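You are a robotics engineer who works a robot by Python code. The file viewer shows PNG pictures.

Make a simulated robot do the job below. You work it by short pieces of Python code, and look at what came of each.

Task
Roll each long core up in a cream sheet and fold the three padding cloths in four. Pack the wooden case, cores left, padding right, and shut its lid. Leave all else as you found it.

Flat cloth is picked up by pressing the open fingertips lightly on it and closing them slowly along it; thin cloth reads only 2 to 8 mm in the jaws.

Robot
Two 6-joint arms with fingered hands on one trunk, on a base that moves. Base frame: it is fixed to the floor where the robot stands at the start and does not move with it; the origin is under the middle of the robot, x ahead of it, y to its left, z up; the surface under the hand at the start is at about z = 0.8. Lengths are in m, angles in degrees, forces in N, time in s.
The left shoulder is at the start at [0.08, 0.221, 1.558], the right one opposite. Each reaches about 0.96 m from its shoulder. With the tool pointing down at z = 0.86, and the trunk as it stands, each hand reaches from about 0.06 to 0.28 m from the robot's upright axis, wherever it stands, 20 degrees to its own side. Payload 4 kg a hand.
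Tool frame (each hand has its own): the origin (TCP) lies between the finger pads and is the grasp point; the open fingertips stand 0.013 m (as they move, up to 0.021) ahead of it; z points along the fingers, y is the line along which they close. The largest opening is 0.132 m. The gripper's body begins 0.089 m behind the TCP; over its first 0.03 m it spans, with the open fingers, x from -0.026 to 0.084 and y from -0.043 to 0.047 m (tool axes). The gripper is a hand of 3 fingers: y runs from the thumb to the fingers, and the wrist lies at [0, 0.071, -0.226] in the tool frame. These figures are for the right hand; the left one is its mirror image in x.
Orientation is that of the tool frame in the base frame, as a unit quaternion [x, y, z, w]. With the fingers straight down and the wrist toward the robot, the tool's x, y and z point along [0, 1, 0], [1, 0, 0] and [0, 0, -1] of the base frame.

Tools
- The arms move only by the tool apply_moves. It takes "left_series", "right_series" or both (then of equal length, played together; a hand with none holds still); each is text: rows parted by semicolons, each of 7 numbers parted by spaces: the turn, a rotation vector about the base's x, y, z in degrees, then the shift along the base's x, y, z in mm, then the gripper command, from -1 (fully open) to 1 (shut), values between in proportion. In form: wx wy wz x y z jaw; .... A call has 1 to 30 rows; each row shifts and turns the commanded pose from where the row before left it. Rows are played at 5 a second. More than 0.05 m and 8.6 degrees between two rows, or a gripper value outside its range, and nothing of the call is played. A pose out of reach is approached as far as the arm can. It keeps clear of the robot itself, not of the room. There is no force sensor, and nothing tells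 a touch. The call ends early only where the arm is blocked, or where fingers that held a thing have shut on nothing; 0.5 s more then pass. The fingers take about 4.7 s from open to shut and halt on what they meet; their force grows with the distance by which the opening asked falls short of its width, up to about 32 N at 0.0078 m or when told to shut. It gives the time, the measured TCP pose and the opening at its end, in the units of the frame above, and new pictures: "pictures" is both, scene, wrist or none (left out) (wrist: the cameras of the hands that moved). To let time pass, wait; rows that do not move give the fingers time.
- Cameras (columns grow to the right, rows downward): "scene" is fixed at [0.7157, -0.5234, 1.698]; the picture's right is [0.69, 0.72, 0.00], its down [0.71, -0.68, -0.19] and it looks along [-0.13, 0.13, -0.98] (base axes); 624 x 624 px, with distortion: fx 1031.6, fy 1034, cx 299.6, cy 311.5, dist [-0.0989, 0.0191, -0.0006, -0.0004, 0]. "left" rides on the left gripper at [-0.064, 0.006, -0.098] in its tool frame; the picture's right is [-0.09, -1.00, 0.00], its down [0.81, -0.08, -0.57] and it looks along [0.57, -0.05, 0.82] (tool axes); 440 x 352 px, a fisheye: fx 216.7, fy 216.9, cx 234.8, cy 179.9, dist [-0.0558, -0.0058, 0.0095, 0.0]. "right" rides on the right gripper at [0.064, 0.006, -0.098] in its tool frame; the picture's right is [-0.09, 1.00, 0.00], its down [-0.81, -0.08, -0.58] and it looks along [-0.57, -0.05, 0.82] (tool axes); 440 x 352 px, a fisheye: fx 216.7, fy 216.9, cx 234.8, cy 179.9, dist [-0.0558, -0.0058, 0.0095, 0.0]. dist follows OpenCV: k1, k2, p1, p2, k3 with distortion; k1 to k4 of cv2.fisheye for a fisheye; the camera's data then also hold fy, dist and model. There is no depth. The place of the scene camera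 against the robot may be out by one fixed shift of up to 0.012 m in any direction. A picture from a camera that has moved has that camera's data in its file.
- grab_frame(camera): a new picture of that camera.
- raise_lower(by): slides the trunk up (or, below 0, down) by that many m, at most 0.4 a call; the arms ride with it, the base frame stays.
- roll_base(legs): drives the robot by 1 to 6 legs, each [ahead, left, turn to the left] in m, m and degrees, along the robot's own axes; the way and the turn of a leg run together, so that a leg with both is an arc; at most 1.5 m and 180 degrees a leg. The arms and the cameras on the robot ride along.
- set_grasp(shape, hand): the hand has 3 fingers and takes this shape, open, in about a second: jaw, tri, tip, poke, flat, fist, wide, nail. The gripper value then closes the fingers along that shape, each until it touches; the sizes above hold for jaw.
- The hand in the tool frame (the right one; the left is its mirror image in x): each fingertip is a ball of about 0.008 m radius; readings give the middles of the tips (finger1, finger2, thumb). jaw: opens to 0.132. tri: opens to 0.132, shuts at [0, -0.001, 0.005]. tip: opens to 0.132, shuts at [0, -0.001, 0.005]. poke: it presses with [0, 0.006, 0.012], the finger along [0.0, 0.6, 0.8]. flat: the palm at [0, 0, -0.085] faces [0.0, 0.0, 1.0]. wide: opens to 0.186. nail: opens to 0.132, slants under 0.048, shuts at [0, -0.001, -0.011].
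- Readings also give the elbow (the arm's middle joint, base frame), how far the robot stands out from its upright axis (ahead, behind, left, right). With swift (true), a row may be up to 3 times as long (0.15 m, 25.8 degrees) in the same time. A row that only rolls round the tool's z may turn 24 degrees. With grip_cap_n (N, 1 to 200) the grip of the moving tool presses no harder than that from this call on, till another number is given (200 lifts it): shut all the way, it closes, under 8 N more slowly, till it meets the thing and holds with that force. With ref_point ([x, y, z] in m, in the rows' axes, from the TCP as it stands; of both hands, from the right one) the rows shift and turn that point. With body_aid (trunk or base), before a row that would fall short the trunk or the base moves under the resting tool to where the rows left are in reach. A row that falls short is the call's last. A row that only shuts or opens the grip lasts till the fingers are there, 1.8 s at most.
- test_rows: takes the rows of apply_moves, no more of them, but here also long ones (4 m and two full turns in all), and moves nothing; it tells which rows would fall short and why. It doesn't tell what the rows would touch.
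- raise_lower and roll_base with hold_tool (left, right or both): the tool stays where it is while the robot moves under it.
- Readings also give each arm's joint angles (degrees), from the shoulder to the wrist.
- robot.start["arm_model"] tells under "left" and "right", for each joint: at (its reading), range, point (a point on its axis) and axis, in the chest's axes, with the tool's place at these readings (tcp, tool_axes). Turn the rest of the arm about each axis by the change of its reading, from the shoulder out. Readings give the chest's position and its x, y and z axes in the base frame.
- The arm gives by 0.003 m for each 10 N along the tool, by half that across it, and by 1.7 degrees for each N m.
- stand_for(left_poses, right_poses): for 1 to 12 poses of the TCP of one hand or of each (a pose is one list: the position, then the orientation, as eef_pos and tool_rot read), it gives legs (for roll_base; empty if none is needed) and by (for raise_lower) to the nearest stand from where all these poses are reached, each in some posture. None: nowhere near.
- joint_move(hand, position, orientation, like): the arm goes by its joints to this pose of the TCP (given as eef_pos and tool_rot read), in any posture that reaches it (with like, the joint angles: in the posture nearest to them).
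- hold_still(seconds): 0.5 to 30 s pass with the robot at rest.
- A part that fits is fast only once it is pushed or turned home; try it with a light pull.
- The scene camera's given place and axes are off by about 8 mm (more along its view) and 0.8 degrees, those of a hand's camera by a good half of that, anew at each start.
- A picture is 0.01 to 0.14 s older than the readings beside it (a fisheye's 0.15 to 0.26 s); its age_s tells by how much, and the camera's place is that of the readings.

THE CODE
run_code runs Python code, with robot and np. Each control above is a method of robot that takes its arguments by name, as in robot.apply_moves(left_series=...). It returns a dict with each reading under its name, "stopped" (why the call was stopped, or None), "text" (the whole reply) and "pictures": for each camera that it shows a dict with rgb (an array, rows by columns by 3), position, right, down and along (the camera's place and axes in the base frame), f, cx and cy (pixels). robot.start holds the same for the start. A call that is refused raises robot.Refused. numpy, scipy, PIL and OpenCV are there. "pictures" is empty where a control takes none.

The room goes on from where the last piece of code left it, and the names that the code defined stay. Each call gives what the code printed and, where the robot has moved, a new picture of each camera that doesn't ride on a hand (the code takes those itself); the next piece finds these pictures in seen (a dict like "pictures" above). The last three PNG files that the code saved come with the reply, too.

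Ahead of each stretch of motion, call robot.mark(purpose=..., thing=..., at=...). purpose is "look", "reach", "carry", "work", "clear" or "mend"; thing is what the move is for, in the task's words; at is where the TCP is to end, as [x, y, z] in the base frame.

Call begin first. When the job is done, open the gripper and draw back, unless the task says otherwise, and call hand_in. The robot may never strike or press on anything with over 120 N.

Request:
begin()

```text
The code runs in /workdir/runs/start0.
time_s: 0.0
left_eef_pos: [0.5654, -0.0581, 0.9872]
left_tool_rot: [0.707, 0.707, 0.0, -0.001]
left_opening: 0.1319
left_shape: jaw
left_fingertips: [[-0.0126, 0.0734, 0.0054], [0.0125, 0.074, 0.0049], [0.0003, -0.0746, 0.0038]]
left_joint angles: [-26.7, 43.5, 0.0, 36.6, 18.6, -115.5, 29.3]
left_elbow: [0.335, 0.093, 1.312]
right_eef_pos: [0.601, -0.2217, 0.9423]
right_tool_rot: [0.707, 0.707, 0.0, -0.001]
right_opening: 0.1319
right_shape: jaw
right_fingertips: [[0.0119, 0.0734, 0.0051], [-0.0116, 0.0741, 0.0047], [0.0011, -0.0748, 0.0037]]
right_joint angles: [-0.2, 38.3, 0.0, 38.4, 0.0, -116.4, 0.2]
right_elbow: [0.342, -0.22, 1.287]
trunk travel left (down, up): [-0.811, 0.029]
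robot x, y, heading: [-0.0016, -0.0009, 0.2]
stands out: [0.73, 0.29, 0.31, 0.3]
chest position: [0.0078, -0.0034, 1.5583]
chest axes: [[1.0, 0.0, -0.0049], [0.0, 1.0, 0.0022], [0.0049, -0.0022, 1.0]]
at 0 s; pictures: scene
```

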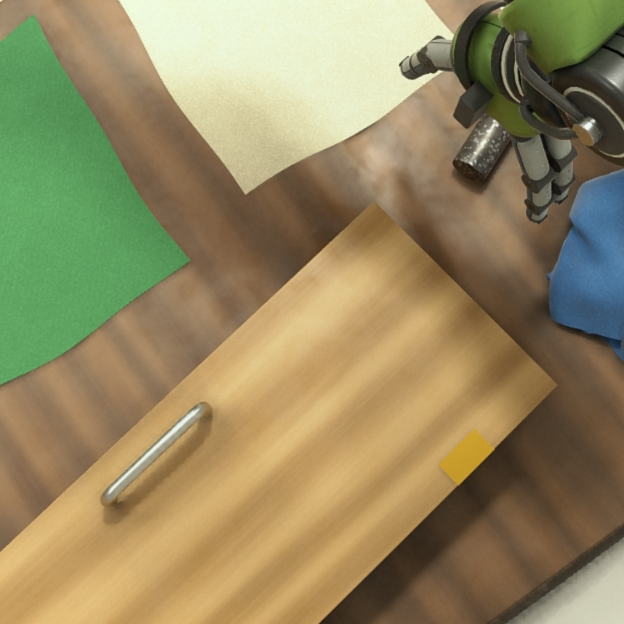

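```python
import numpy as np, cv2
from PIL import Image
print(robot.start.keys())
for k,v in robot.start.items():
    if k not in ('pictures',): print(k, v)
def save(p,name,s=2):
    im=Image.fromarray(p['rgb']); im=im.resize((im.width*s,im.height*s),Image.LANCZOS); im.save(name)
L=robot.grab_frame(camera='left'); R=robot.grab_frame(camera='right')
print(L.keys())
pl=L['pictures']['left']; pr=R['pictures']['right']
print({k:v for k,v in pl.items() if k!='rgb'})
print({k:v for k,v in robot.start['pictures']['scene'].items() if k!='rgb'})
save(pl,'l.png');save(pr,'r.png')
```

```text
dict_keys(['stopped', 'text', 'time_s', 'left_eef_pos', 'left_tool_rot', 'left_opening', 'left_shape', 'left_fingertips', 'left_joint angles', 'left_elbow', 'right_eef_pos', 'right_tool_rot', 'right_opening', 'right_shape', 'right_fingertips', 'right_joint angles', 'right_elbow', 'trunk travel left (down, up)', 'robot x, y, heading', 'stands out', 'chest position', 'chest axes', 'pictures', 'arm_model'])
stopped None
text time_s: 0.0
left_eef_pos: [0.5654, -0.0581, 0.9872]
left_tool_rot: [0.707, 0.707, 0.0, -0.001]
left_opening: 0.1319
left_shape: jaw
left_fingertips: [[-0.0126, 0.0734, 0.0054], [0.0125, 0.074, 0.0049], [0.0003, -0.0746, 0.0038]]
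left_joint angles: [-26.7, 43.5, 0.0, 36.6, 18.6, -115.5, 29.3]
left_elbow: [0.335, 0.093, 1.312]
right_eef_pos: [0.601, -0.2217, 0.9423]
right_tool_rot: [0.707, 0.707, 0.0, -0.001]
right_opening: 0.1319
right_shape: jaw
right_fingertips: [[0.0119, 0.0734, 0.0051], [-0.0116, 0.0741, 0.0047], [0.0011, -0.0748, 0.0037]]
right_joint angles: [-0.2, 38.3, 0.0, 38.4, 0.0, -116.4, 0.2]
right_elbow: [0.342, -0.22, 1.287]
trunk travel left (down, up): [-0.811, 0.029]
robot x, y, heading: [-0.0016, -0.0009, 0.2]
stands out: [0.73, 0.29, 0.31, 0.3]
chest position: [0.0078, -0.0034, 1.5583]
chest axes: [[1.0, 0.0, -0.0049], [0.0, 1.0, 0.0022], [0.0049, -0.0022, 1.0]]
time_s 0.0
left_eef_pos [0.5654, -0.0581, 0.9872]
left_tool_rot [0.707, 0.707, 0.0, -0.001]
left_opening 0.1319
left_shape jaw
left_fingertips [[-0.0126, 0.0734, 0.0054], [0.0125, 0.074, 0.0049], [0.0003, -0.0746, 0.0038]]
left_joint angles [-26.7, 43.5, 0.0, 36.6, 18.6, -115.5, 29.3]
left_elbow [0.335, 0.093, 1.312]
right_eef_pos [0.601, -0.2217, 0.9423]
right_tool_rot [0.707, 0.707, 0.0, -0.001]
right_opening 0.1319
right_shape jaw
right_fingertips [[0.0119, 0.0734, 0.0051], [-0.0116, 0.0741, 0.0047], [0.0011, -0.0748, 0.0037]]
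right_joint angles [-0.2, 38.3, 0.0, 38.4, 0.0, -116.4, 0.2]
right_elbow [0.342, -0.22, 1.287]
trunk travel left (down, up) [-0.811, 0.029]
robot x, y, heading [-0.0016, -0.0009, 0.2]
stands out [0.73, 0.29, 0.31, 0.3]
chest position [0.0078, -0.0034, 1.5583]
chest axes [[1.0, 0.0, -0.0049], [0.0, 1.0, 0.0022], [0.0049, -0.0022, 1.0]]
arm_model {'left': {'at': [-26.67, 43.48, 0.0, 36.58, 18.63, -115.48, 29.35], 'range': [[-107.0, 107.0], [-66.0, 124.0], [0.0, 0.0], [2.0, 147.0], [-164.0, 164.0], [-115.0, 115.0], [-172.0, 172.0]], 'point': [[0.0718, 0.2245, 0.1034], [0.0723, 0.2243, -0.0002], [0.1419, 0.1893, -0.0814], [0.3287, 0.0955, -0.2446], [0.4194, 0.05, -0.3003], [0.6243, -0.053, -0.3392], [0.5798, -0.0532, -0.3933]], 'axis': [[-0.0049, 0.0022, 1.0], [-0.4489, -0.8936, -0.0002], [0.0, 0.0, 0.0], [-0.4489, -0.8936, -0.0002], [-0.881, 0.4425, 0.1673], [-0.3777, -0.8708, 0.3147], [0.6362, 0.0029, 0.7715]], 'slides': [False, False, False, False, False, False, False], 'tcp': [0.5556, -0.0537, -0.5655], 'tool_axes': [[-0.0005, 1.0, -0.0033], [1.0, 0.0005, 0.0086], [0.0086, -0.0033, -1.0]]}, 'right': {'at': [-0.15, 38.29, 0.0, 38.36, 0.03, -116.44, 0.16], 'range': [[-107.0, 107.0], [-66.0, 124.0], [0.0, 0.0], [2.0, 147.0], [-164.0, 164.0], [-115.0, 115.0], [-172.0, 172.0]], 'point': [[0.0718, -0.2172, 0.1044], [0.0723, -0.2174, 0.0008], [0.1425, -0.2174, -0.0872], [0.3358, -0.2173, -0.2687], [0.4338, -0.2172, -0.3304], [0.6604, -0.2167, -0.383], [0.6158, -0.2169, -0.437]], 'axis': [[0.0049, -0.0022, -1.0], [0.0026, -1.0, 0.0022], [0.0, 0.0, 0.0], [0.0026, -1.0, 0.0022], [0.9741, 0.0021, -0.226], [0.0025, -1.0, 0.0016], [-0.6361, -0.0029, -0.7716]], 'slides': [False, False, False, False, False, False, False], 'tcp': [0.5916, -0.2175, -0.6092], 'tool_axes': [[-0.0003, 1.0,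 -0.0034], [1.0, 0.0003, 0.0087], [0.0087, -0.0034, -1.0]]}}
dict_keys(['stopped', 'text', 'taken', 'pictures'])
{'position': array([ 0.5709, -0.1223,  1.0848]), 'right': array([-0.9957, -0.0923,  0.0018]), 'down': array([-0.0744,  0.8135,  0.5768]), 'along': array([-0.0547,  0.5742, -0.8169]), 'f': 216.7, 'cx': 234.8, 'cy': 179.9, 'fy': 216.9, 'dist': array([-0.0558, -0.0058,  0.0095,  0.    ]), 'model': 'fisheye', 'age_s': 0.234}
{'position': array([ 0.7157, -0.5234,  1.698 ]), 'right': array([0.6913, 0.7225, 0.    ]), 'down': array([ 0.71  , -0.6794, -0.1854]), 'along': array([-0.134 ,  0.1282, -0.9827]), 'f': 1031.6, 'cx': 299.6, 'cy': 311.5, 'fy': 1034.0, 'dist': array([-0.0989,  0.0191, -0.0006, -0.0004,  0.    ]), 'model': 'radial', 'age_s': 0.022}
at 0 s; pictures: l.png, r.png
```

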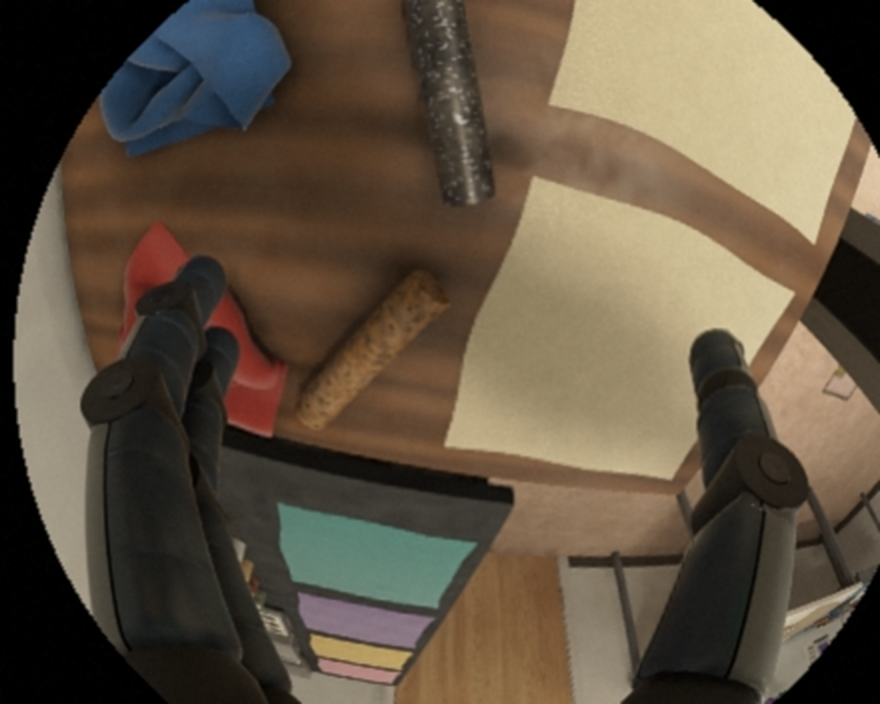

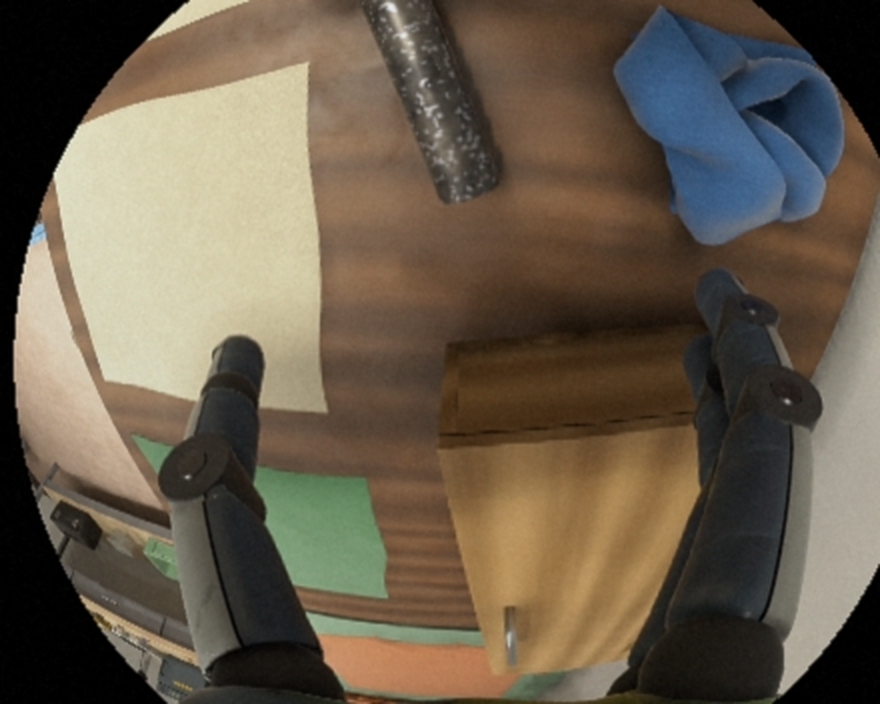

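```python
lib = r'''
import numpy as np, cv2
from PIL import Image, ImageDraw
from scipy.spatial.transform import Rotation as Rot
def axes(p):
    return np.array([p['right'],p['down'],p['along']],float)
def proj(p,P):
    P=np.asarray(P,float); sh=P.shape[:-1]
    Q=(P.reshape(-1,3)-np.asarray(p['position']))@axes(p).T
    d=p['dist']
    if p['model']=='fisheye':
        r=np.hypot(Q[:,0],Q[:,1]); th=np.arctan2(r,Q[:,2])
        td=th*(1+d[0]*th**2+d[1]*th**4+d[2]*th**6+d[3]*th**8)
        s=td/np.maximum(r,1e-9); x=Q[:,0]*s;y=Q[:,1]*s
        bad=th>1.35
    else:
        a=Q[:,0]/Q[:,2];b=Q[:,1]/Q[:,2];r2=a*a+b*b
        k=1+d[0]*r2+d[1]*r2**2+d[4]*r2**3
        x=a*k+2*d[2]*a*b+d[3]*(r2+2*a*a); y=b*k+d[2]*(r2+2*b*b)+2*d[3]*a*b
        bad=(Q[:,2]<=0)|(r2>1)
    uv=np.stack([p['f']*x+p['cx'],p['fy']*y+p['cy']],1); uv[bad]=-1e4
    return uv.reshape(sh+(2,))
def ray(p,uv):
    uv=np.asarray(uv,float).reshape(-1,1,2)
    K=np.array([[p['f'],0,p['cx']],[0,p['fy'],p['cy']],[0,0,1]])
    d=np.array(p['dist'],float)
    if p['model']=='fisheye':
        x=(uv[:,0,0]-p['cx'])/p['f'];y=(uv[:,0,1]-p['cy'])/p['fy'];td=np.hypot(x,y);th=td.copy()
        for i in range(30):
            f=th*(1+d[0]*th**2+d[1]*th**4+d[2]*th**6)-td
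            th-=f/(1+3*d[0]*th**2+5*d[1]*th**4+7*d[2]*th**6)
        s=np.sin(th)/np.maximum(td,1e-9); v=np.stack([x*s,y*s,np.cos(th)],1)
    else:
        n=cv2.undistortPoints(uv,K,d).reshape(-1,2); v=np.c_[n,np.ones(len(n))]
    v=v@axes(p); return v/np.linalg.norm(v,axis=1,keepdims=True)
def onz(p,uv,z=0.8):
    v=ray(p,uv); o=np.asarray(p['position']); t=(z-o[2])/v[:,2]; return o+v*t[:,None]
def tri(obs):
    A=np.zeros((3,3));b=np.zeros(3)
    for p,uv in obs:
        v=ray(p,uv)[0];M=np.eye(3)-np.outer(v,v);A+=M;b+=M@np.asarray(p['position'])
    X=np.linalg.solve(A,b)
    return X,[float(np.linalg.norm(np.cross(X-p['position'],ray(p,uv)[0]))) for p,uv in obs]
def ortho(p,x0=0.2,x1=1.0,y0=-1.0,y1=0.5,z=0.8,s=800,grid=0.1,name=None):
    H=int(round((x1-x0)*s));W=int(round((y1-y0)*s))
    X=x1-(np.arange(H)+.5)/s;Y=y1-(np.arange(W)+.5)/s
    XX,YY=np.meshgrid(X,Y,indexing='ij')
    uv=proj(p,np.stack([XX,YY,np.full_like(XX,z)],-1)).astype(np.float32)
    im=cv2.remap(np.ascontiguousarray(p['rgb']),uv[...,0],uv[...,1],cv2.INTER_CUBIC)
    if grid:
        ov=im.copy()
        xs=np.arange(np.ceil(x0/grid-1e-6),np.floor(x1/grid+1e-6)+1)*grid; ys=np.arange(np.ceil(y0/grid-1e-6),np.floor(y1/grid+1e-6)+1)*grid
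        for x in xs:
            r=int(round((x1-x)*s));cv2.line(ov,(0,r),(W,r),(255,255,255),1)
        for y in ys:
            c=int(round((y1-y)*s));cv2.line(ov,(c,0),(c,H),(255,255,255),1)
        im=cv2.addWeighted(im,.7,ov,.3,0)
        for x in xs:
            r=int(round((x1-x)*s));cv2.putText(im,'%.2f'%x,(2,r-2),0,.4,(0,255,255),1)
        for y in ys:
            c=int(round((y1-y)*s));cv2.putText(im,'%.2f'%y,(c+2,12),0,.4,(0,255,255),1)
    if name: Image.fromarray(im).save(name)
    return im
def save(p,name,s=2):
    im=Image.fromarray(p['rgb']); im=im.resize((im.width*s,im.height*s),Image.LANCZOS); im.save(name)
'''
exec(lib)
ps0=robot.start['pictures']['scene']; pl0=pl; pr0=pr
ortho(ps0,name='a.png');ortho(pl0,name='b.png');ortho(pr0,name='c.png')
```

```text
at 0 s; pictures: a.png, b.png, c.png
```

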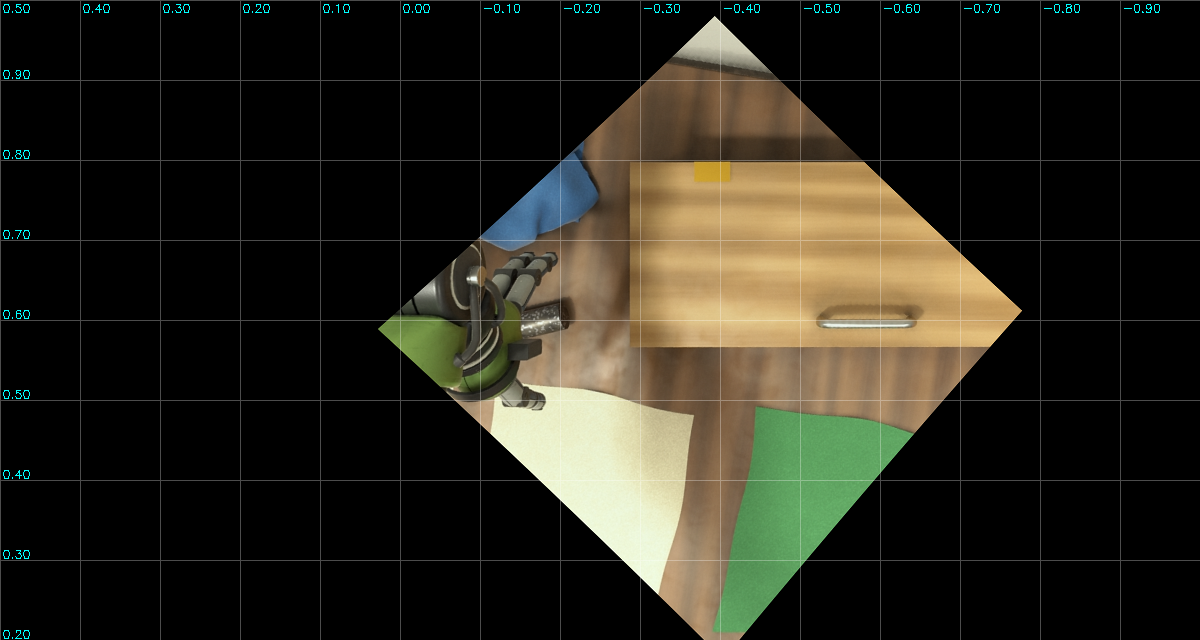

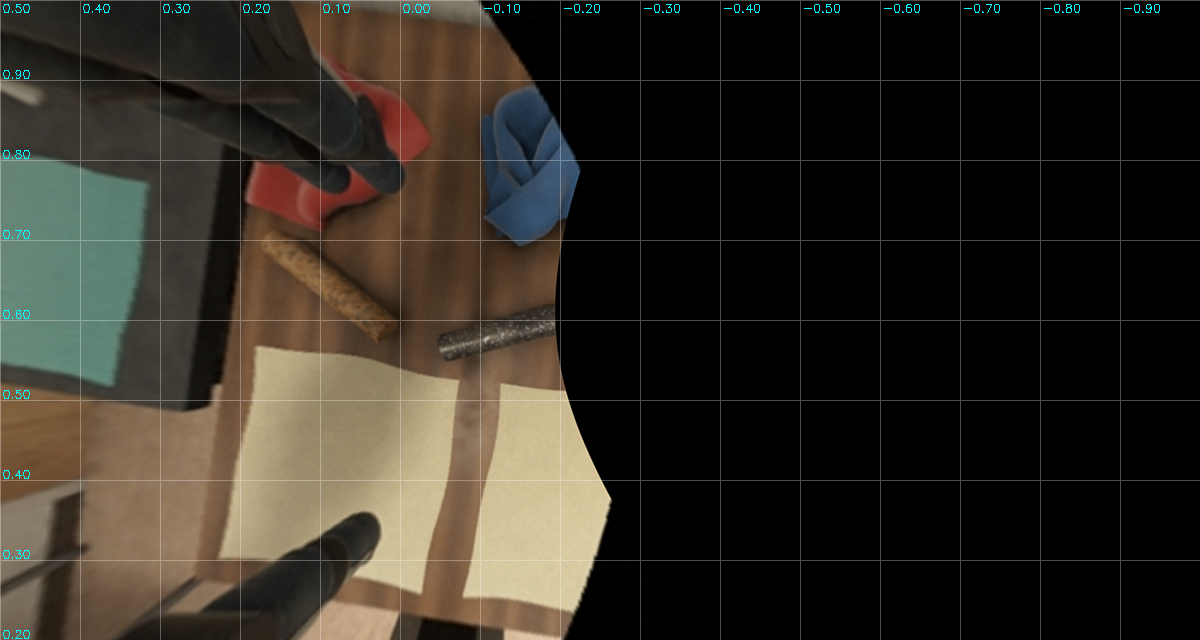

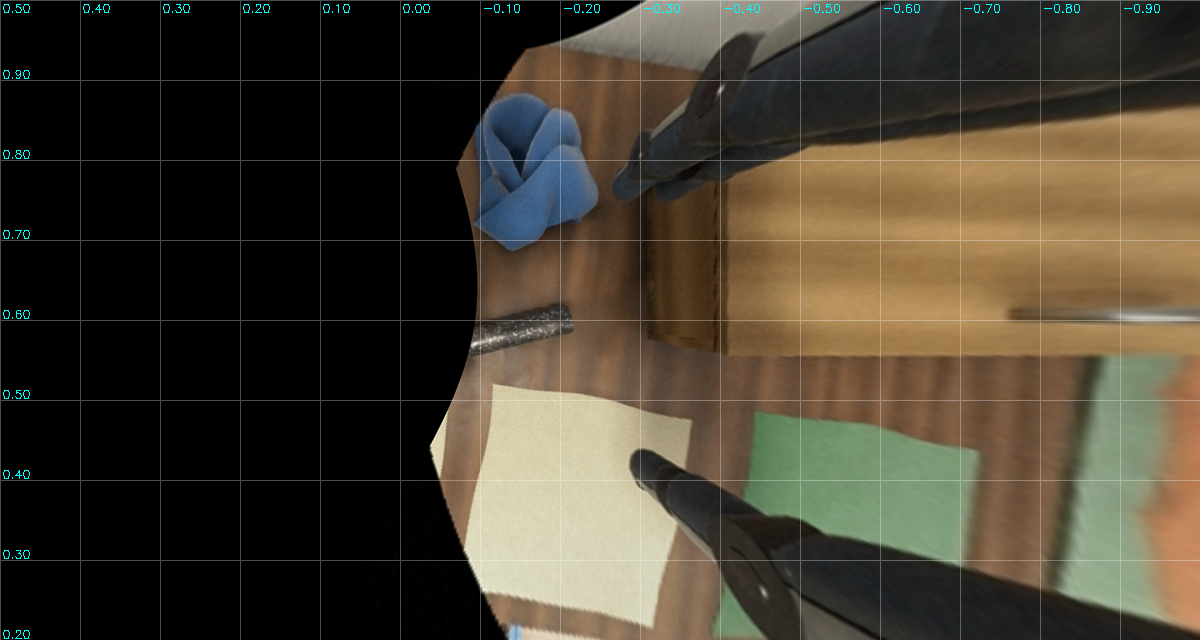

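```python
lib2 = r'''
AM=robot.start['arm_model']
def fk(h,q):
    m=AM[h]; R=np.eye(3); t=np.zeros(3); pts=[]; axs=[]
    for i in range(7):
        a=np.array(m['axis'][i]); p=np.array(m['point'][i])
        pts.append(R@p+t)
        if np.linalg.norm(a)<.5: axs.append(np.zeros(3)); continue
        a=a/np.linalg.norm(a); axs.append(R@a)
        Ri=Rot.from_rotvec(a*np.radians(q[i]-m['at'][i])).as_matrix()
        t=R@(p-Ri@p)+t; R=R@Ri
    return R@np.array(m['tcp'])+t, R@np.array(m['tool_axes']).T, np.array(pts), np.array(axs)
def ik(h,p,Rm,q0,iters=60):
    # p,Rm in chest frame
    q=np.array(q0,float); rg=np.array(AM[h]['range'])
    for it in range(iters):
        P,Rc,pts,axs=fk(h,q)
        e=np.r_[p-P,0.3*Rot.from_matrix(Rm@Rc.T).as_rotvec()]
        if np.linalg.norm(e)<2e-4: break
        J=np.vstack([np.cross(axs,P-pts).T,0.3*axs.T])
        dq=np.degrees(J.T@np.linalg.solve(J@J.T+1e-4*np.eye(6),e))
        m=np.abs(dq).max()
        if m>20: dq*=20/m
        q=np.clip(q+dq,rg[:,0],rg[:,1])
    return q,np.linalg.norm(e)
R0=np.array([[0,1,0],[1,0,0],[0,0,-1.]]).T
def Rz(a): return Rot.from_euler('z',a,degrees=True).as_matrix()
def Rax(ax,a):
    ax=np.array(ax,float); return Rot.from_rotvec(ax/np.linalg.norm(ax)*np.radians(a)).as_matrix()
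def down(yaw): return Rz(yaw)@R0     # yaw: heading of the tool's y (thumb -> fingers)
'''
exec(lib2)
print(fk('right',AM['right']['at'])[:2])
for cz in (1.45,1.35,1.25,1.15):
    print('chest z',cz)
    for yaw in (-150,-120,-90,-45,0,45,90,120,150):
        s=''
        for x in np.arange(0.2,0.95,0.05):
            q=np.array(AM['right']['at']); 
            for f in np.linspace(0.2,1,5):
                q,e=ik('right',np.array([x,-0.2,0.81-cz]),down(yaw*f),q,25)
            s+='#' if e<2e-3 else '.'
            if abs(x-0.45)<1e-3: qq=q.round()
        print(yaw,s,qq)
```

```text
(array([ 0.5916, -0.2175, -0.6092]), array([[-3.0e-04,  1.0e+00,  8.7e-03],
       [ 1.0e+00,  3.0e-04, -3.4e-03],
       [-3.4e-03,  8.7e-03, -1.0e+00]]))
chest z 1.45
-150 #########.#.... [  3. -10.   0.  99.  25. -57. 139.]
-120 ########.#..... [  7.  -6.   0.  95.  38. -76. 108.]
-90 #########...... [  8.  -0.   0.  89.  40. -95.  84.]
-45 ......##....... [   4.    7.    0.   80.   28. -115.   47.]
0 ............... [  -2.   11.    0.   77.    2. -115.    3.]
45 .......##...... [  -9.    8.    0.   80.  -26. -115.  -42.]
90 #########...... [-13.   1.   0.  88. -39. -98. -79.]
120 ########.#..... [ -13.   -5.    0.   94.  -39.  -79. -103.]
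150 ########....... [ -10.   -9.    0.   99.  -28.  -60. -133.]
chest z 1.35
-150 ##########.#... [  3.  -9.   0. 116.  22. -73. 147.]
-120 ###########.... [  7.  -5.   0. 111.  36. -89. 118.]
-90 ##########..... [   8.    0.    0.  106.   42. -107.   95.]
-45 .........#..... [   5.    8.    0.   98.   35. -115.   58.]
0 .........#..... [  -2.   11.    0.  101.    3. -115.    4.]
45 .........#..... [ -10.    9.    0.   98.  -32. -115.  -53.]
90 ..########..... [ -13.    1.    0.  104.  -42. -111.  -91.]
120 ############... [ -13.   -4.    0.  110.  -38.  -92. -113.]
150 ##########.#... [ -10.   -9.    0.  115.  -25.  -75. -141.]
chest z 1.25
-150 ...#######..... [  3.  -4.   0. 128.  21. -89. 153.]
-120 ..##########... [   7.    0.    0.  124.   38. -103.  128.]
-90 .......###..... [   8.    5.    0.  117.   47. -115.  107.]
-45 ............... [   8.   14.    0.  111.   50. -115.   76.]
0 ............... [  11.   20.    0.  130.   39. -115.   29.]
45 ............... [ -13.   15.    0.  111.  -49. -115.  -71.]
90 ........##..... [ -13.    6.    0.  116.  -48. -115. -104.]
120 ..########.#... [ -13.    1.    0.  123.  -40. -106. -124.]
150 ..#########.... [ -10.   -3.    0.  128.  -24.  -91. -148.]
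chest z 1.15
-150 ....#########.. [   3.    7.    0.  137.   22. -107.  160.]
-120 ......######... [   7.   10.    0.  132.   42. -115.  141.]
-90 ..........#.... [   9.   15.    0.  125.   58. -115.  125.]
-45 ............... [  10.   26.    0.  114.   79. -115.  106.]
0 ............... [  13.   40.    0.  100.   93. -115.   84.]
45 ............... [ -15.   28.    0.  113.  -81. -115. -104.]
90 ..........#.... [ -14.   17.    0.  124.  -60. -115. -122.]
120 .......#####... [ -13.   11.    0.  131.  -45. -115. -137.]
150 ....#########.. [ -10.    7.    0.  136.  -25. -109. -156.]
at 0 s; pictures: none, as the robot has not moved
```

```python
def lean(yaw,t,head=0):
    # fingers lean toward heading 'head' by t degrees
    ax=Rz(head)@np.array([0,-1,0.])
    return Rax(ax,t)@down(yaw)
xs=np.arange(0.25,0.9,0.05)
print(xs.round(2))
for cz in (1.56,1.5,1.45,1.4,1.35):
    print('chest z',cz)
    for yaw in (0,-45,-70,-90,-120,-150,-165):
        s=''
        for x in xs:
            ok=None
            for t in (0,4,8,12,16,20,30,40):
                q0=np.array([0,0,0,90,-25*np.sign(yaw),-80,-yaw*0.92])
                q,e=ik('right',np.array([x,-0.217,0.81-cz]),lean(yaw,t),q0,40)
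                if e<1e-3: ok=t;break
            s+='%3s'%('-' if ok is None else ok)
        print('%5d'%yaw,s)
```

```text
[0.25 0.3  0.35 0.4  0.45 0.5  0.55 0.6  0.65 0.7  0.75 0.8  0.85]
chest z 1.56
    0   0  0  0  0  0  4 12 30 40  -  -  -  -
  -45   0  0  0  0  0  0  8 30  -  -  -  -  -
  -70   0  0  0  0  0  0  4 16  -  -  -  -  -
  -90   0  0  0  0  0  0  0 12  -  -  -  -  -
 -120   0  0  0  0  0  0  0  4 30  -  -  -  -
 -150   0  0  0  0  0  0  0  0 12  -  -  -  -
 -165   0  0  0  0  0  0  0  0  8  -  -  -  -
chest z 1.5
    0   8  8  8  8  8  0  0 12 30 40  -  -  -
  -45   0  0  0  0  0  0  0  8 20 40  -  -  -
  -70   0  0  0  0  0  0  0  4 16 40  -  -  -
  -90   0  0  0  0  0  0  0  0 12 30  -  -  -
 -120   0  0  0  0  0  0  0  0  0 16  -  -  -
 -150   0  0  0  0  0  0  0  0  0  8  -  -  -
 -165   0  0  0  0  0  0  0  0  0  4  -  -  -
chest z 1.45
    0  12 16 16 20 20 16 12  4 16 30  -  -  -
  -45   8  8  8  8  8  4  0  0 12 30 40  -  -
  -70   0  0  0  0  0  0  0  0  4 20 40  -  -
  -90   0  0  0  0  0  0  0  0  0 12 40  -  -
 -120   0  0  0  0  0  0  0  0  0  4 20  -  -
 -150   0  0  0  0  0  0  0  0  0  0 12  -  -
 -165   0  0  0  0  0  0  0  0  0  0  8  -  -
chest z 1.4
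    0  20 30 30 30 30 30 30 20  8 20 40  -  -
  -45  16 16 16 16 16 16 12  0  4 16 30  -  -
  -70   4  4  4  4  0  0  0  0  0 12 30  -  -
  -90   0  0  0  0  0  0  0  0  0  4 20 40  -
 -120   0  0  0  0  0  0  0  0  0  0  8 30  -
 -150   0  0  0  0  0  0  0  0  0  0  0 20  -
 -165   0  0  0  0  0  0  0  0  0  0  0 16  -
chest z 1.35
    0  30 30 30 40 40 40 40 30  0 12 30 40  -
  -45  30 30 30 30 30 30 30 16  0  8 20 40  -
  -70  12 12 12 12 12  8  4  0  0  4 16 30  -
  -90   0  0  0  0  0  0  0  0  0  0 12 30  -
 -120   0  0  0  0  0  0  0  0  0  0  0 16  -
 -150   0  0  0  0  0  0  0  0  0  0  0  8 30
 -165   0  0  0  0  0  0  0  0  0  0  0  4 30
at 0 s; pictures: none, as the robot has not moved
```

```python
lib3=r'''
def crop(p,u0,v0,u1,v1,s=6,name=None,step=10):
    im=Image.fromarray(p['rgb']).crop((u0,v0,u1,v1)).resize(((u1-u0)*s,(v1-v0)*s),Image.BICUBIC)
    d=ImageDraw.Draw(im)
    for u in range((u0//step+1)*step,u1,step):
        x=(u-u0+.5)*s; d.line([(x,0),(x,6)],fill=(0,255,255)); 
        if u%(2*step)==0: d.text((x-8,7),str(u),fill=(0,255,255))
    for v in range((v0//step+1)*step,v1,step):
        y=(v-v0+.5)*s; d.line([(0,y),(6,y)],fill=(0,255,255)); 
        if v%(2*step)==0: d.text((8,y-5),str(v),fill=(0,255,255))
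    if name: im.save(name)
    return im
def subpix(p,uv,w=4):
    g=cv2.cvtColor(np.ascontiguousarray(p['rgb']),cv2.COLOR_RGB2GRAY)
    c=np.array(uv,np.float32).reshape(-1,1,2)
    cv2.cornerSubPix(g,c,(w,w),(-1,-1),(3,40,0.01)); return c.reshape(-1,2)
'''
exec(lib3)
# sheet B far-left corner in both hand cams; near-left corner; far-right in scene+right
a=subpix(pl0,[[275,52],[408,121]]); b=subpix(pr0,[[154,31],[163,206],[183,239]]); c=subpix(ps0,[[246,194],[190,260]])
print(a,b,c)
print(tri([(pl0,a[0]),(pr0,b[0])]))
print(tri([(ps0,c[0]),(pr0,b[1])]))
print(tri([(ps0,c[1]),(pr0,b[2])]))
print(tri([(pl0,(144.5,31)),(pr0,(307.5,35))]))
ortho(pl0,0.45,0.8,-0.25,0.25,z=0.817,s=2000,grid=.05,name='a.png')
ortho(pr0,0.45,0.8,-0.35,0.05,z=0.817,s=2000,grid=.05,name='b.png')
ortho(ps0,0.45,0.8,-0.35,0.05,z=0.817,s=2000,grid=.05,name='c.png')
```

```text
[[273.61374   51.542946]
 [406.58685  121.983536]] [[153.94904   30.547712]
 [163.4602   205.88835 ]
 [181.55182  238.46176 ]] [[245.13878 194.38997]
 [190.35767 259.95993]]
(array([ 0.528243  , -0.12355441,  0.82857934]), [0.0030732224814553873, 0.0030732224814552737])
(array([ 0.47758619, -0.36611544,  0.79827885]), [0.0032356132590029368, 0.0032356132590030404])
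(array([ 0.48792524, -0.44369135,  0.7998327 ]), [0.0037862403042219013, 0.0037862403042219065])
(array([ 0.66567699, -0.14496572,  0.86518616]), [0.0002677918206464427, 0.0002677918206462917])
at 0 s; pictures: a.png, b.png, c.png
```

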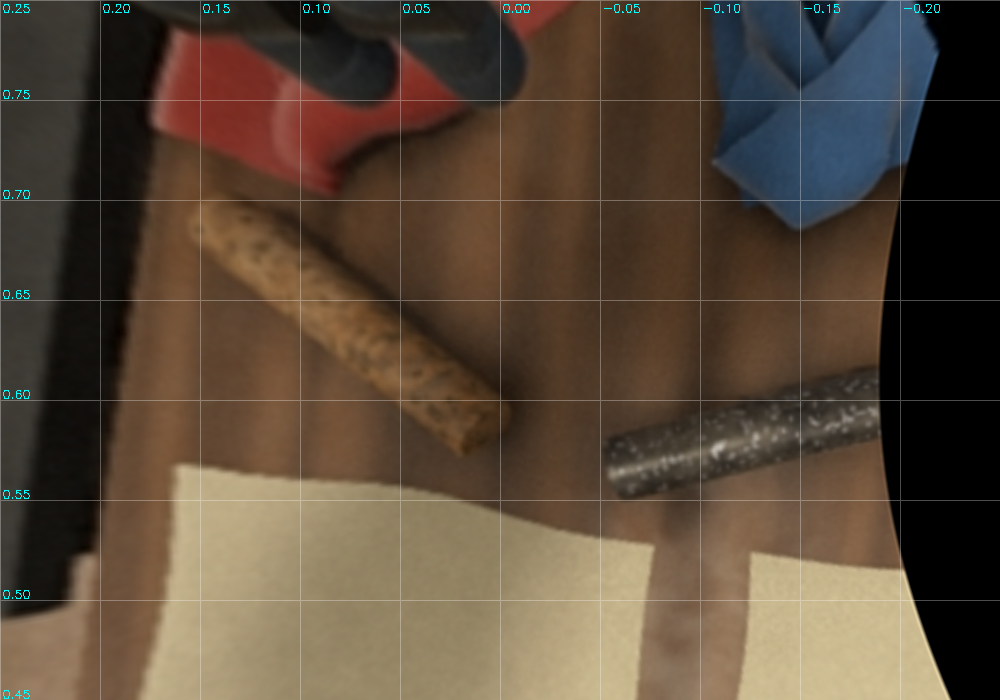

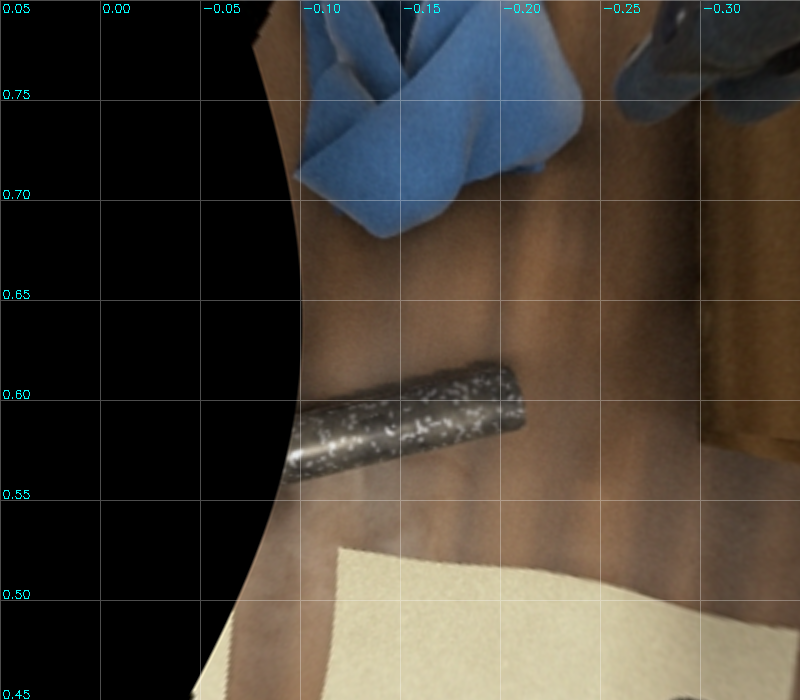

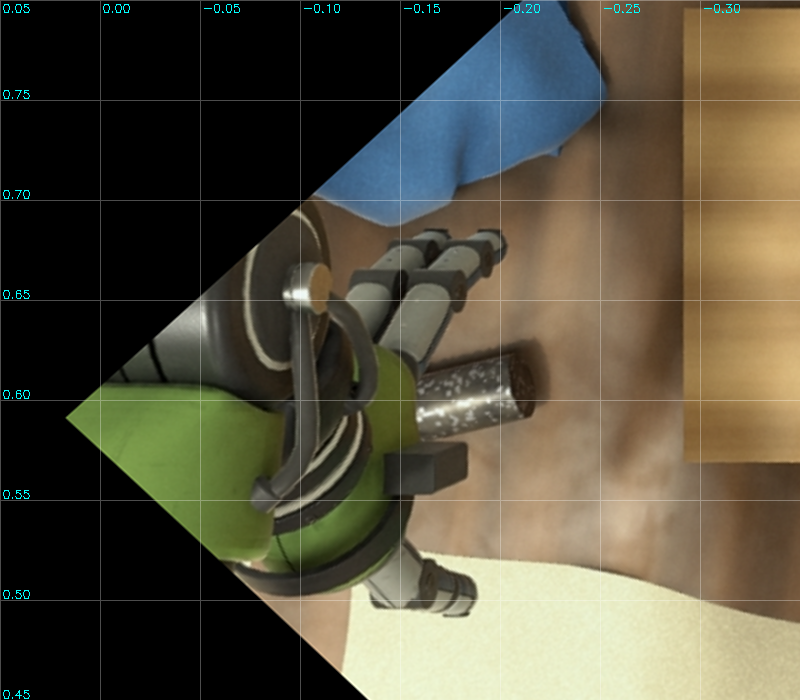

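```python
lib4=r'''
from scipy.spatial.transform import Slerp
HS=('left','right')
ST={'last':robot.start}
CMD={}
def meas(h,r=None):
    r=r or ST['last']
    return np.array(r[h+'_eef_pos'],float),Rot.from_quat(r[h+'_tool_rot']).as_matrix()
def sync(hs=HS):
    for h in hs:
        p,Rm=meas(h); o=CMD[h][2] if h in CMD else 0.132
        CMD[h]=[p,Rm,o]
def jaw(o): return float(np.clip(1-o/0.066,-1,1))
def ang(A,B): return np.degrees(Rot.from_matrix(B@A.T).magnitude())
def show(r=None):
    r=r or ST['last']
    print('t',r['time_s'],'stopped',r['stopped'],'base',r['robot x, y, heading'],'chest z',r['chest position'][2])
    for h in HS:
        p,Rm=meas(h,r)
        print(h,p.round(4),'err mm',((p-CMD[h][0])*1000).round(1),'ang %.1f'%ang(Rm,CMD[h][1]),'open',r[h+'_opening'],'q',np.round(r[h+'_joint angles']).astype(int).tolist())
def path(h,wps,v=0.035,w=7.5):
    """wps: list of (pos,R,opening[,rows]); None keeps the value. Returns per-row poses."""
    p,Rm,o=CMD[h]; out=[]
    for wp in wps:
        p1=p if wp[0] is None else np.array(wp[0],float); R1=Rm if wp[1] is None else wp[1]; o1=o if wp[2] is None else wp[2]
        n=wp[3] if len(wp)>3 else max(1,int(np.ceil(max(np.linalg.norm(p1-p)/v,ang(Rm,R1)/w)-1e-6)))
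        rv=Rot.from_matrix(R1@Rm.T).as_rotvec()
        for i in range(1,n+1):
            f=i/n; out.append((p+(p1-p)*f,Rot.from_rotvec(rv*f).as_matrix()@Rm,o+(o1-o)*f))
        p,Rm,o=p1,R1,o1
    return out
def smooth(h,seq,k=1):
    P=np.array([CMD[h][0]]+[s[0] for s in seq])
    for _ in range(k): P[1:-1]=0.25*P[:-2]+0.5*P[1:-1]+0.25*P[2:]
    return [(P[i+1],s[1],s[2]) for i,s in enumerate(seq)]
def rows(start,seq):
    p,Rm,o=start; t=[]
    for p1,R1,o1 in seq:
        rv=np.degrees(Rot.from_matrix(R1@Rm.T).as_rotvec()); d=(p1-p)*1000
        t.append('%.3f %.3f %.3f %.2f %.2f %.2f %.4f'%(*rv,*d,jaw(o1))); p,Rm=p1,R1
    return '; '.join(t)
def pad(S):
    n=max(len(s) for s in S.values())
    return {h:list(s)+[s[-1]]*(n-len(s)) for h,s in S.items()},n
def test(left=None,right=None):
    S,n=pad({h:s for h,s in (('left',left),('right',right)) if s})
    idx=np.unique(np.linspace(0,n-1,min(n,30)).round().astype(int))
    r=robot.test_rows(**{h+'_series':rows(CMD[h],[s[i] for i in idx]) for h,s in S.items()})
    print(n,'rows:',r['text'][:900]); return r
LOG=[]
def go(left=None,right=None,quiet=False,**kw):
    S,n=pad({h:s for h,s in (('left',left),('right',right)) if s})
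    for a in range(0,n,30):
        r=robot.apply_moves(**{h+'_series':rows(CMD[h],s[a:a+30]) for h,s in S.items()},**kw)
        ST['last']=r
        for h,s in S.items(): CMD[h]=list(s[a:a+30][-1])
        if r['stopped']:
            print('STOPPED',r['text'][:700]); show(); sync(); return r
    if not quiet: show()
    return r
def trunk(by,**kw):
    r=robot.raise_lower(by=by,**kw); z0=ST['last']['chest position'][2]; ST['last']=r; sync(); show(); return r
def base(legs,**kw):
    r=robot.roll_base(legs=legs,**kw); ST['last']=r; sync(); show(); return r
PICS=[]
def pic(c):
    p=robot.grab_frame(camera=c)['pictures'][c]
    if c!='scene':
        p['tcp'],p['R']=meas(c); p['tips']=ST['last'][c+'_fingertips']
    p['cam']=c; p['id']=len(PICS); PICS.append(p); return p
def reach(h,p,Rm,chest=None,head=None,q0=None):
    r=ST['last']
    c=np.array(r['chest position'] if chest is None else chest,float)
    A=np.array(r['chest axes']).T if head is None else Rz(head)
    pl=A.T@(np.array(p)-c); Rl=A.T@Rm
    best=None
    for q in ([q0] if q0 is not None else [r[h+'_joint angles'],[0,0,0,80,25,-80,90],[0,0,0,80,-25,-80,-90],[0,0,0,80,15,-60,150],[0,0,0,80,-15,-60,-150]]):
        q,e=ik(h,pl,Rl,q,50)
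        if best is None or e<best[1]-1e-4: best=(q,e)
        if e<5e-4: break
    return best
'''
exec(lib4); sync()
open('lib_all.py','w').write(lib+lib2+lib3+lib4)
for p,c in ((pl0,'left'),(pr0,'right')):
    p['tcp'],p['R']=meas(c); p['cam']=c; p['id']=len(PICS); p['tips']=robot.start[c+'_fingertips']; PICS.append(p)
ps0['cam']='scene'
for cz in (1.50,1.48,1.46,1.44,1.42,1.40):
    out=[]
    for h,p,yaw,hd in (('left',(0.632,0.071,0.82),-38,-14),('right',(0.585,-0.134,0.82),13,10)):
        ok=[t for t in range(0,24,2) if reach(h,p,lean(yaw,t,hd),chest=[0.008,-0.003,cz],q0=AM[h]['at'])[1]<6e-4]
        out.append(ok[:1])
    print(cz,out)
```

```text
1.5 [[18], [6]]
1.48 [[14], [2]]
1.46 [[12], [0]]
1.44 [[8], [10]]
1.42 [[6], [18]]
1.4 [[2], [22]]
at 0 s; pictures: none, as the robot has not moved
```

```python
TIPS=[]
def logtips():
    r=ST['last']
    for h in HS:
        TIPS.append((h,r[h+'_opening'],r[h+'_fingertips'])); print(h,r[h+'_opening'],r[h+'_fingertips'])
RL=lean(-38,12,-14); RR=lean(13,8,10)
sl=path('left',[((0.630,0.072,0.93),RL,0.056,12)])
sr=path('right',[((0.584,-0.134,0.93),RR,0.056,12)])
test(sl,sr)
```

```text
12 rows: right hand would fall short: row 3 (row 3: joint 5 at its end (1 is at the shoulder); short by 0.008 m and 1.0 degrees; no clear posture reaches the last pose from here; it does with the base 0.0 m ahead and 0.1 to the left; it does with the tool turned by [25.0, -16.0, 3.0] degrees about the base axes; with body_aid the robot looks for a place from which the rows are in reach)
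left fingertips at the last pose, as now bent (base frame): [[0.678, 0.018, 0.939], [0.693, 0.037, 0.941], [0.571, 0.119, 0.913]]
right fingertips at the last pose, as now bent (base frame): [[0.651, -0.105, 0.937], [0.657, -0.128, 0.938], [0.51, -0.15, 0.918]]
at 0 s; pictures: scene
```

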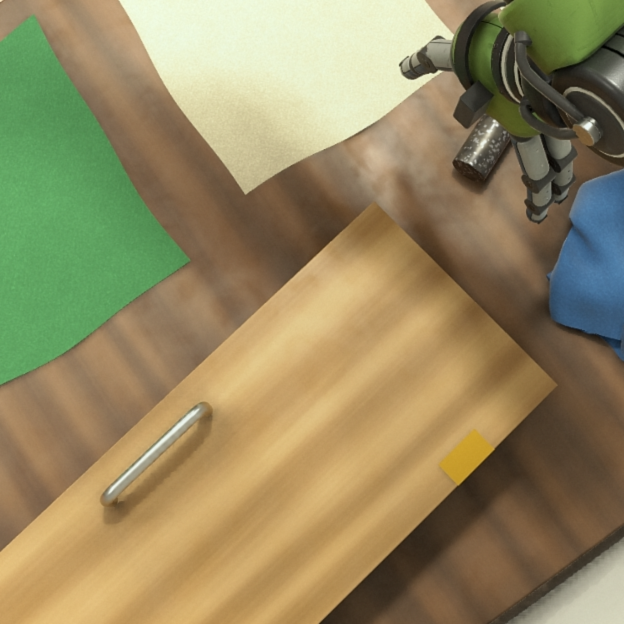

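```python
for z in (0.93,0.92,0.91,0.90):
    for t in (8,10,12,14):
        a=reach('right',(0.584,-0.134,z),lean(13,t,10),q0=AM['right']['at']); b=reach('left',(0.630,0.072,z),lean(-38,t+4,-14),q0=AM['left']['at'])
        print(z,t,'R',a[0][[3,5]].round(1),round(a[1]*1000,1),' L(+4)',b[0][[3,5]].round(1),round(b[1]*1000,1))
```

```text
0.93 8 R [  52.4 -113.7] 0.0  L(+4) [  34.7 -100.3] 0.1
0.93 10 R [  55.6 -113.1] 0.0  L(+4) [  39.8 -100.7] 0.1
0.93 12 R [  58.6 -112.3] 0.0  L(+4) [  44.  -100.6] 0.1
0.93 14 R [  61.4 -111.4] 0.0  L(+4) [  47.7 -100.1] 0.1
0.92 8 R [  49.6 -111.5] 0.0  L(+4) [ 29.6 -97.1] 0.1
0.92 10 R [  53. -111.] 0.0  L(+4) [ 35.7 -98. ] 0.1
0.92 12 R [  56.1 -110.3] 0.0  L(+4) [ 40.5 -98.1] 0.1
0.92 14 R [  59.  -109.4] 0.0  L(+4) [ 44.5 -97.9] 0.1
0.91 8 R [  46.5 -109.2] 0.0  L(+4) [ 21.8 -92.5] 0.1
0.91 10 R [  50.2 -108.9] 0.0  L(+4) [ 30.8 -94.8] 0.1
0.91 12 R [  53.5 -108.2] 0.0  L(+4) [ 36.5 -95.4] 0.1
0.91 14 R [  56.5 -107.4] 0.0  L(+4) [ 41.  -95.4] 0.1
0.9 8 R [  43.  -106.8] 0.0  L(+4) [  8.8 -85. ] 3.1
0.9 10 R [  47.1 -106.6] 0.0  L(+4) [ 23.6 -90.5] 0.0
0.9 12 R [  50.6 -106.1] 0.0  L(+4) [ 31.6 -92.3] 0.1
0.9 14 R [  53.8 -105.3] 0.0  L(+4) [ 36.9 -92.7] 0.1
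at 0 s; pictures: none, as the robot has not moved
```

```python
sl=smooth('left',path('left',[((0.630,0.072,0.92),RL,0.056,12)]))
sr=smooth('right',path('right',[((0.597,-0.20,0.928),lean(4,8,10),0.11,3),((0.584,-0.134,0.92),RR,0.056,9)]))
t=test(sl,sr)
if 'short' not in t['text']:
    robot.mark(purpose='reach',thing='the two long cores',at=[0.584,-0.134,0.92])
    go(sl,sr); logtips()
    pl=pic('left');pr=pic('right')
    a=ortho(pl,0.5,0.78,-0.06,0.22,z=0.816,s=2000,grid=.05);b=ortho(pr,0.45,0.73,-0.28,0.0,z=0.816,s=2000,grid=.05)
    Image.fromarray(np.hstack([a,b])).save('a.png'); save(pl,'l.png'); save(pr,'r.png')
```

```text
12 rows: every row is in reach
left fingertips at the last pose, as now bent (base frame): [[0.678, 0.018, 0.93], [0.693, 0.037, 0.932], [0.571, 0.119, 0.903]]
right fingertips at the last pose, as now bent (base frame): [[0.651, -0.105, 0.927], [0.657, -0.128, 0.927], [0.51, -0.15, 0.907]]
t 3.9 stopped None base [-0.0016, -0.0009, 0.2] chest z 1.5583
left [0.6264 0.0732 0.9217] err mm [-3.6  1.2  1.7] ang 0.2 open 0.056 q [-18, 37, 0, 38, -14, -101, -18]
right [ 0.5816 -0.1334  0.9218] err mm [-2.4  0.6  1.8] ang 0.3 open 0.055 q [-10, 28, 0, 54, -2, -113, -2]
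left 0.056 [[-0.0124, 0.0355, 0.0047], [0.0116, 0.0362, 0.0051], [-0.0007, -0.0367, 0.0048]]
right 0.055 [[0.0122, 0.0362, 0.0058], [-0.0118, 0.0366, 0.0057], [0.0, -0.0376, 0.0046]]
at 4 s; pictures: scene, a.png, l.png, r.png
```

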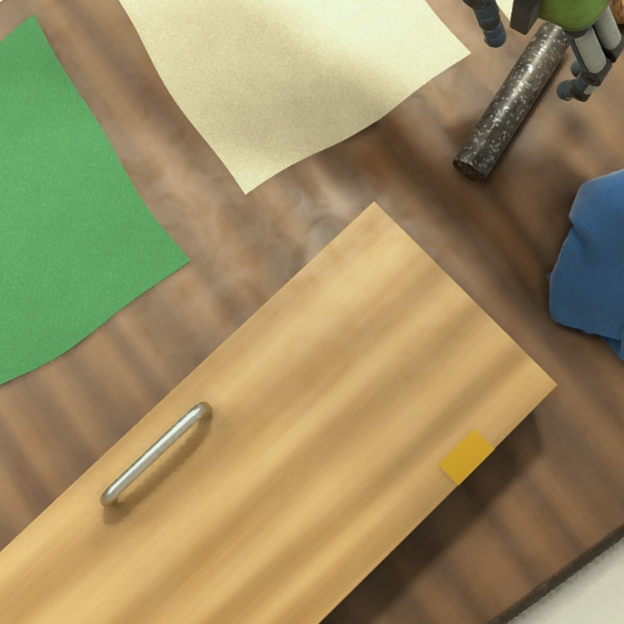

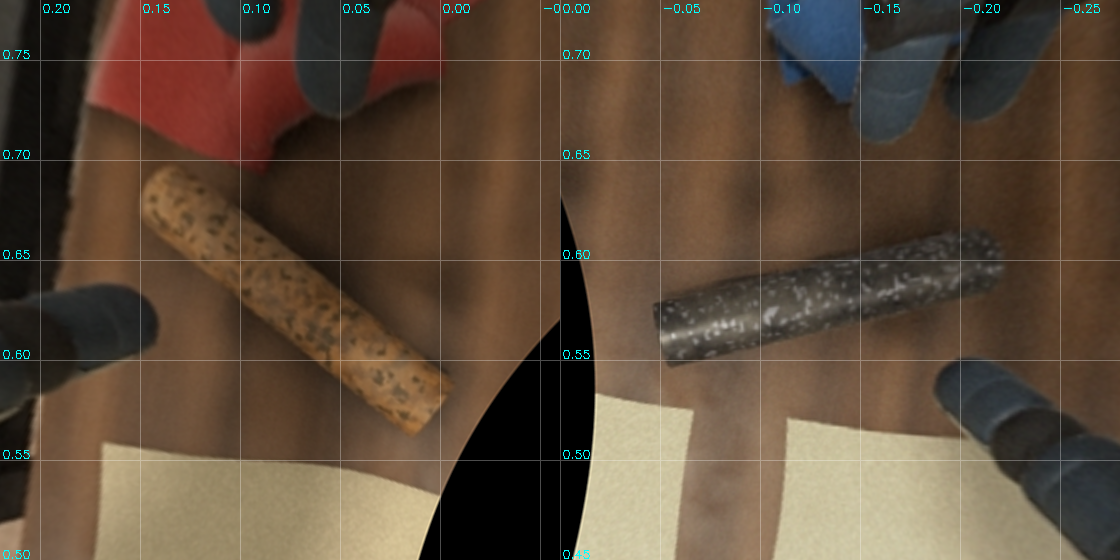

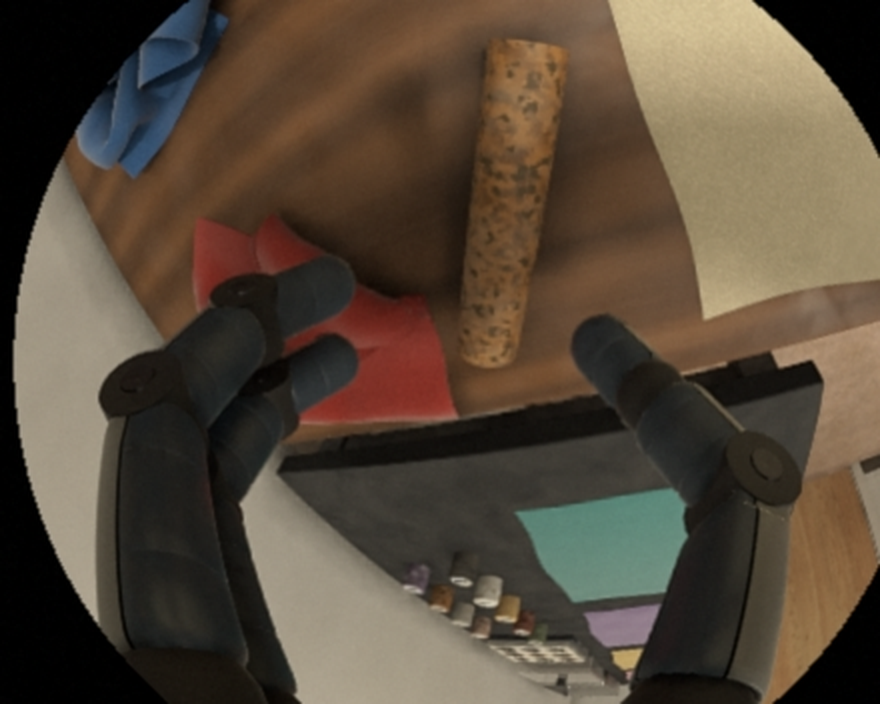

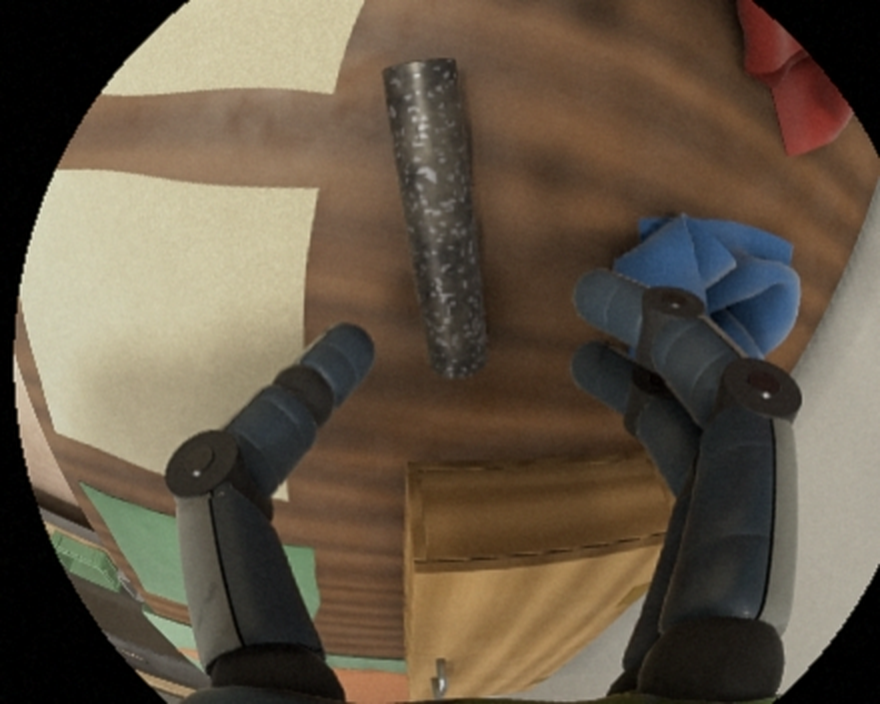

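```python
def tipimg(p,s=5):
    T=np.array(p['tips']); W=p['tcp']+T@p['R'].T
    uv=proj(p,W); im=Image.fromarray(p['rgb']).resize((440*s,352*s),Image.BICUBIC); d=ImageDraw.Draw(im)
    for w in W:
        v=w-p['position']; v/=np.linalg.norm(v); a=np.cross(v,[0,0,1.]); a/=np.linalg.norm(a); b=np.cross(v,a)
        c=proj(p,np.array([w+0.008*(a*np.cos(t)+b*np.sin(t)) for t in np.linspace(0,6.283,24)]))
        for q in c: d.ellipse([(q[0]+.5)*s-1.5,(q[1]+.5)*s-1.5,(q[0]+.5)*s+1.5,(q[1]+.5)*s+1.5],fill=(255,255,0))
    u0,v0=uv.min(0)-30;u1,v1=uv.max(0)+30
    return im.crop((int(u0*s),int(v0*s),int(u1*s),int(v1*s)))
tipimg(pl).save('a.png'); tipimg(pr).save('b.png')
ps1=pic('scene')
print(subpix(pl,[[352,159]]),subpix(pr,[[167,46],[159,94],[144,250],[41,241]]),subpix(ps1,[[470,53]]))
print(subpix(pl0,[[266,88],[223,222],[337,239],[397,146],[114,188]]))
```

```text
[[351.39813 159.5907 ]] [[166.07733   46.493908]
 [158.80655   93.68923 ]
 [143.71848  250.19884 ]
 [ 41.       241.      ]] [[470.6983    52.534042]]
[[266.1148   87.41663]
 [221.48164 222.68828]
 [335.13818 239.5675 ]
 [397.2655  146.20123]
 [115.07186 188.29094]]
at 4 s; pictures: a.png, b.png
```

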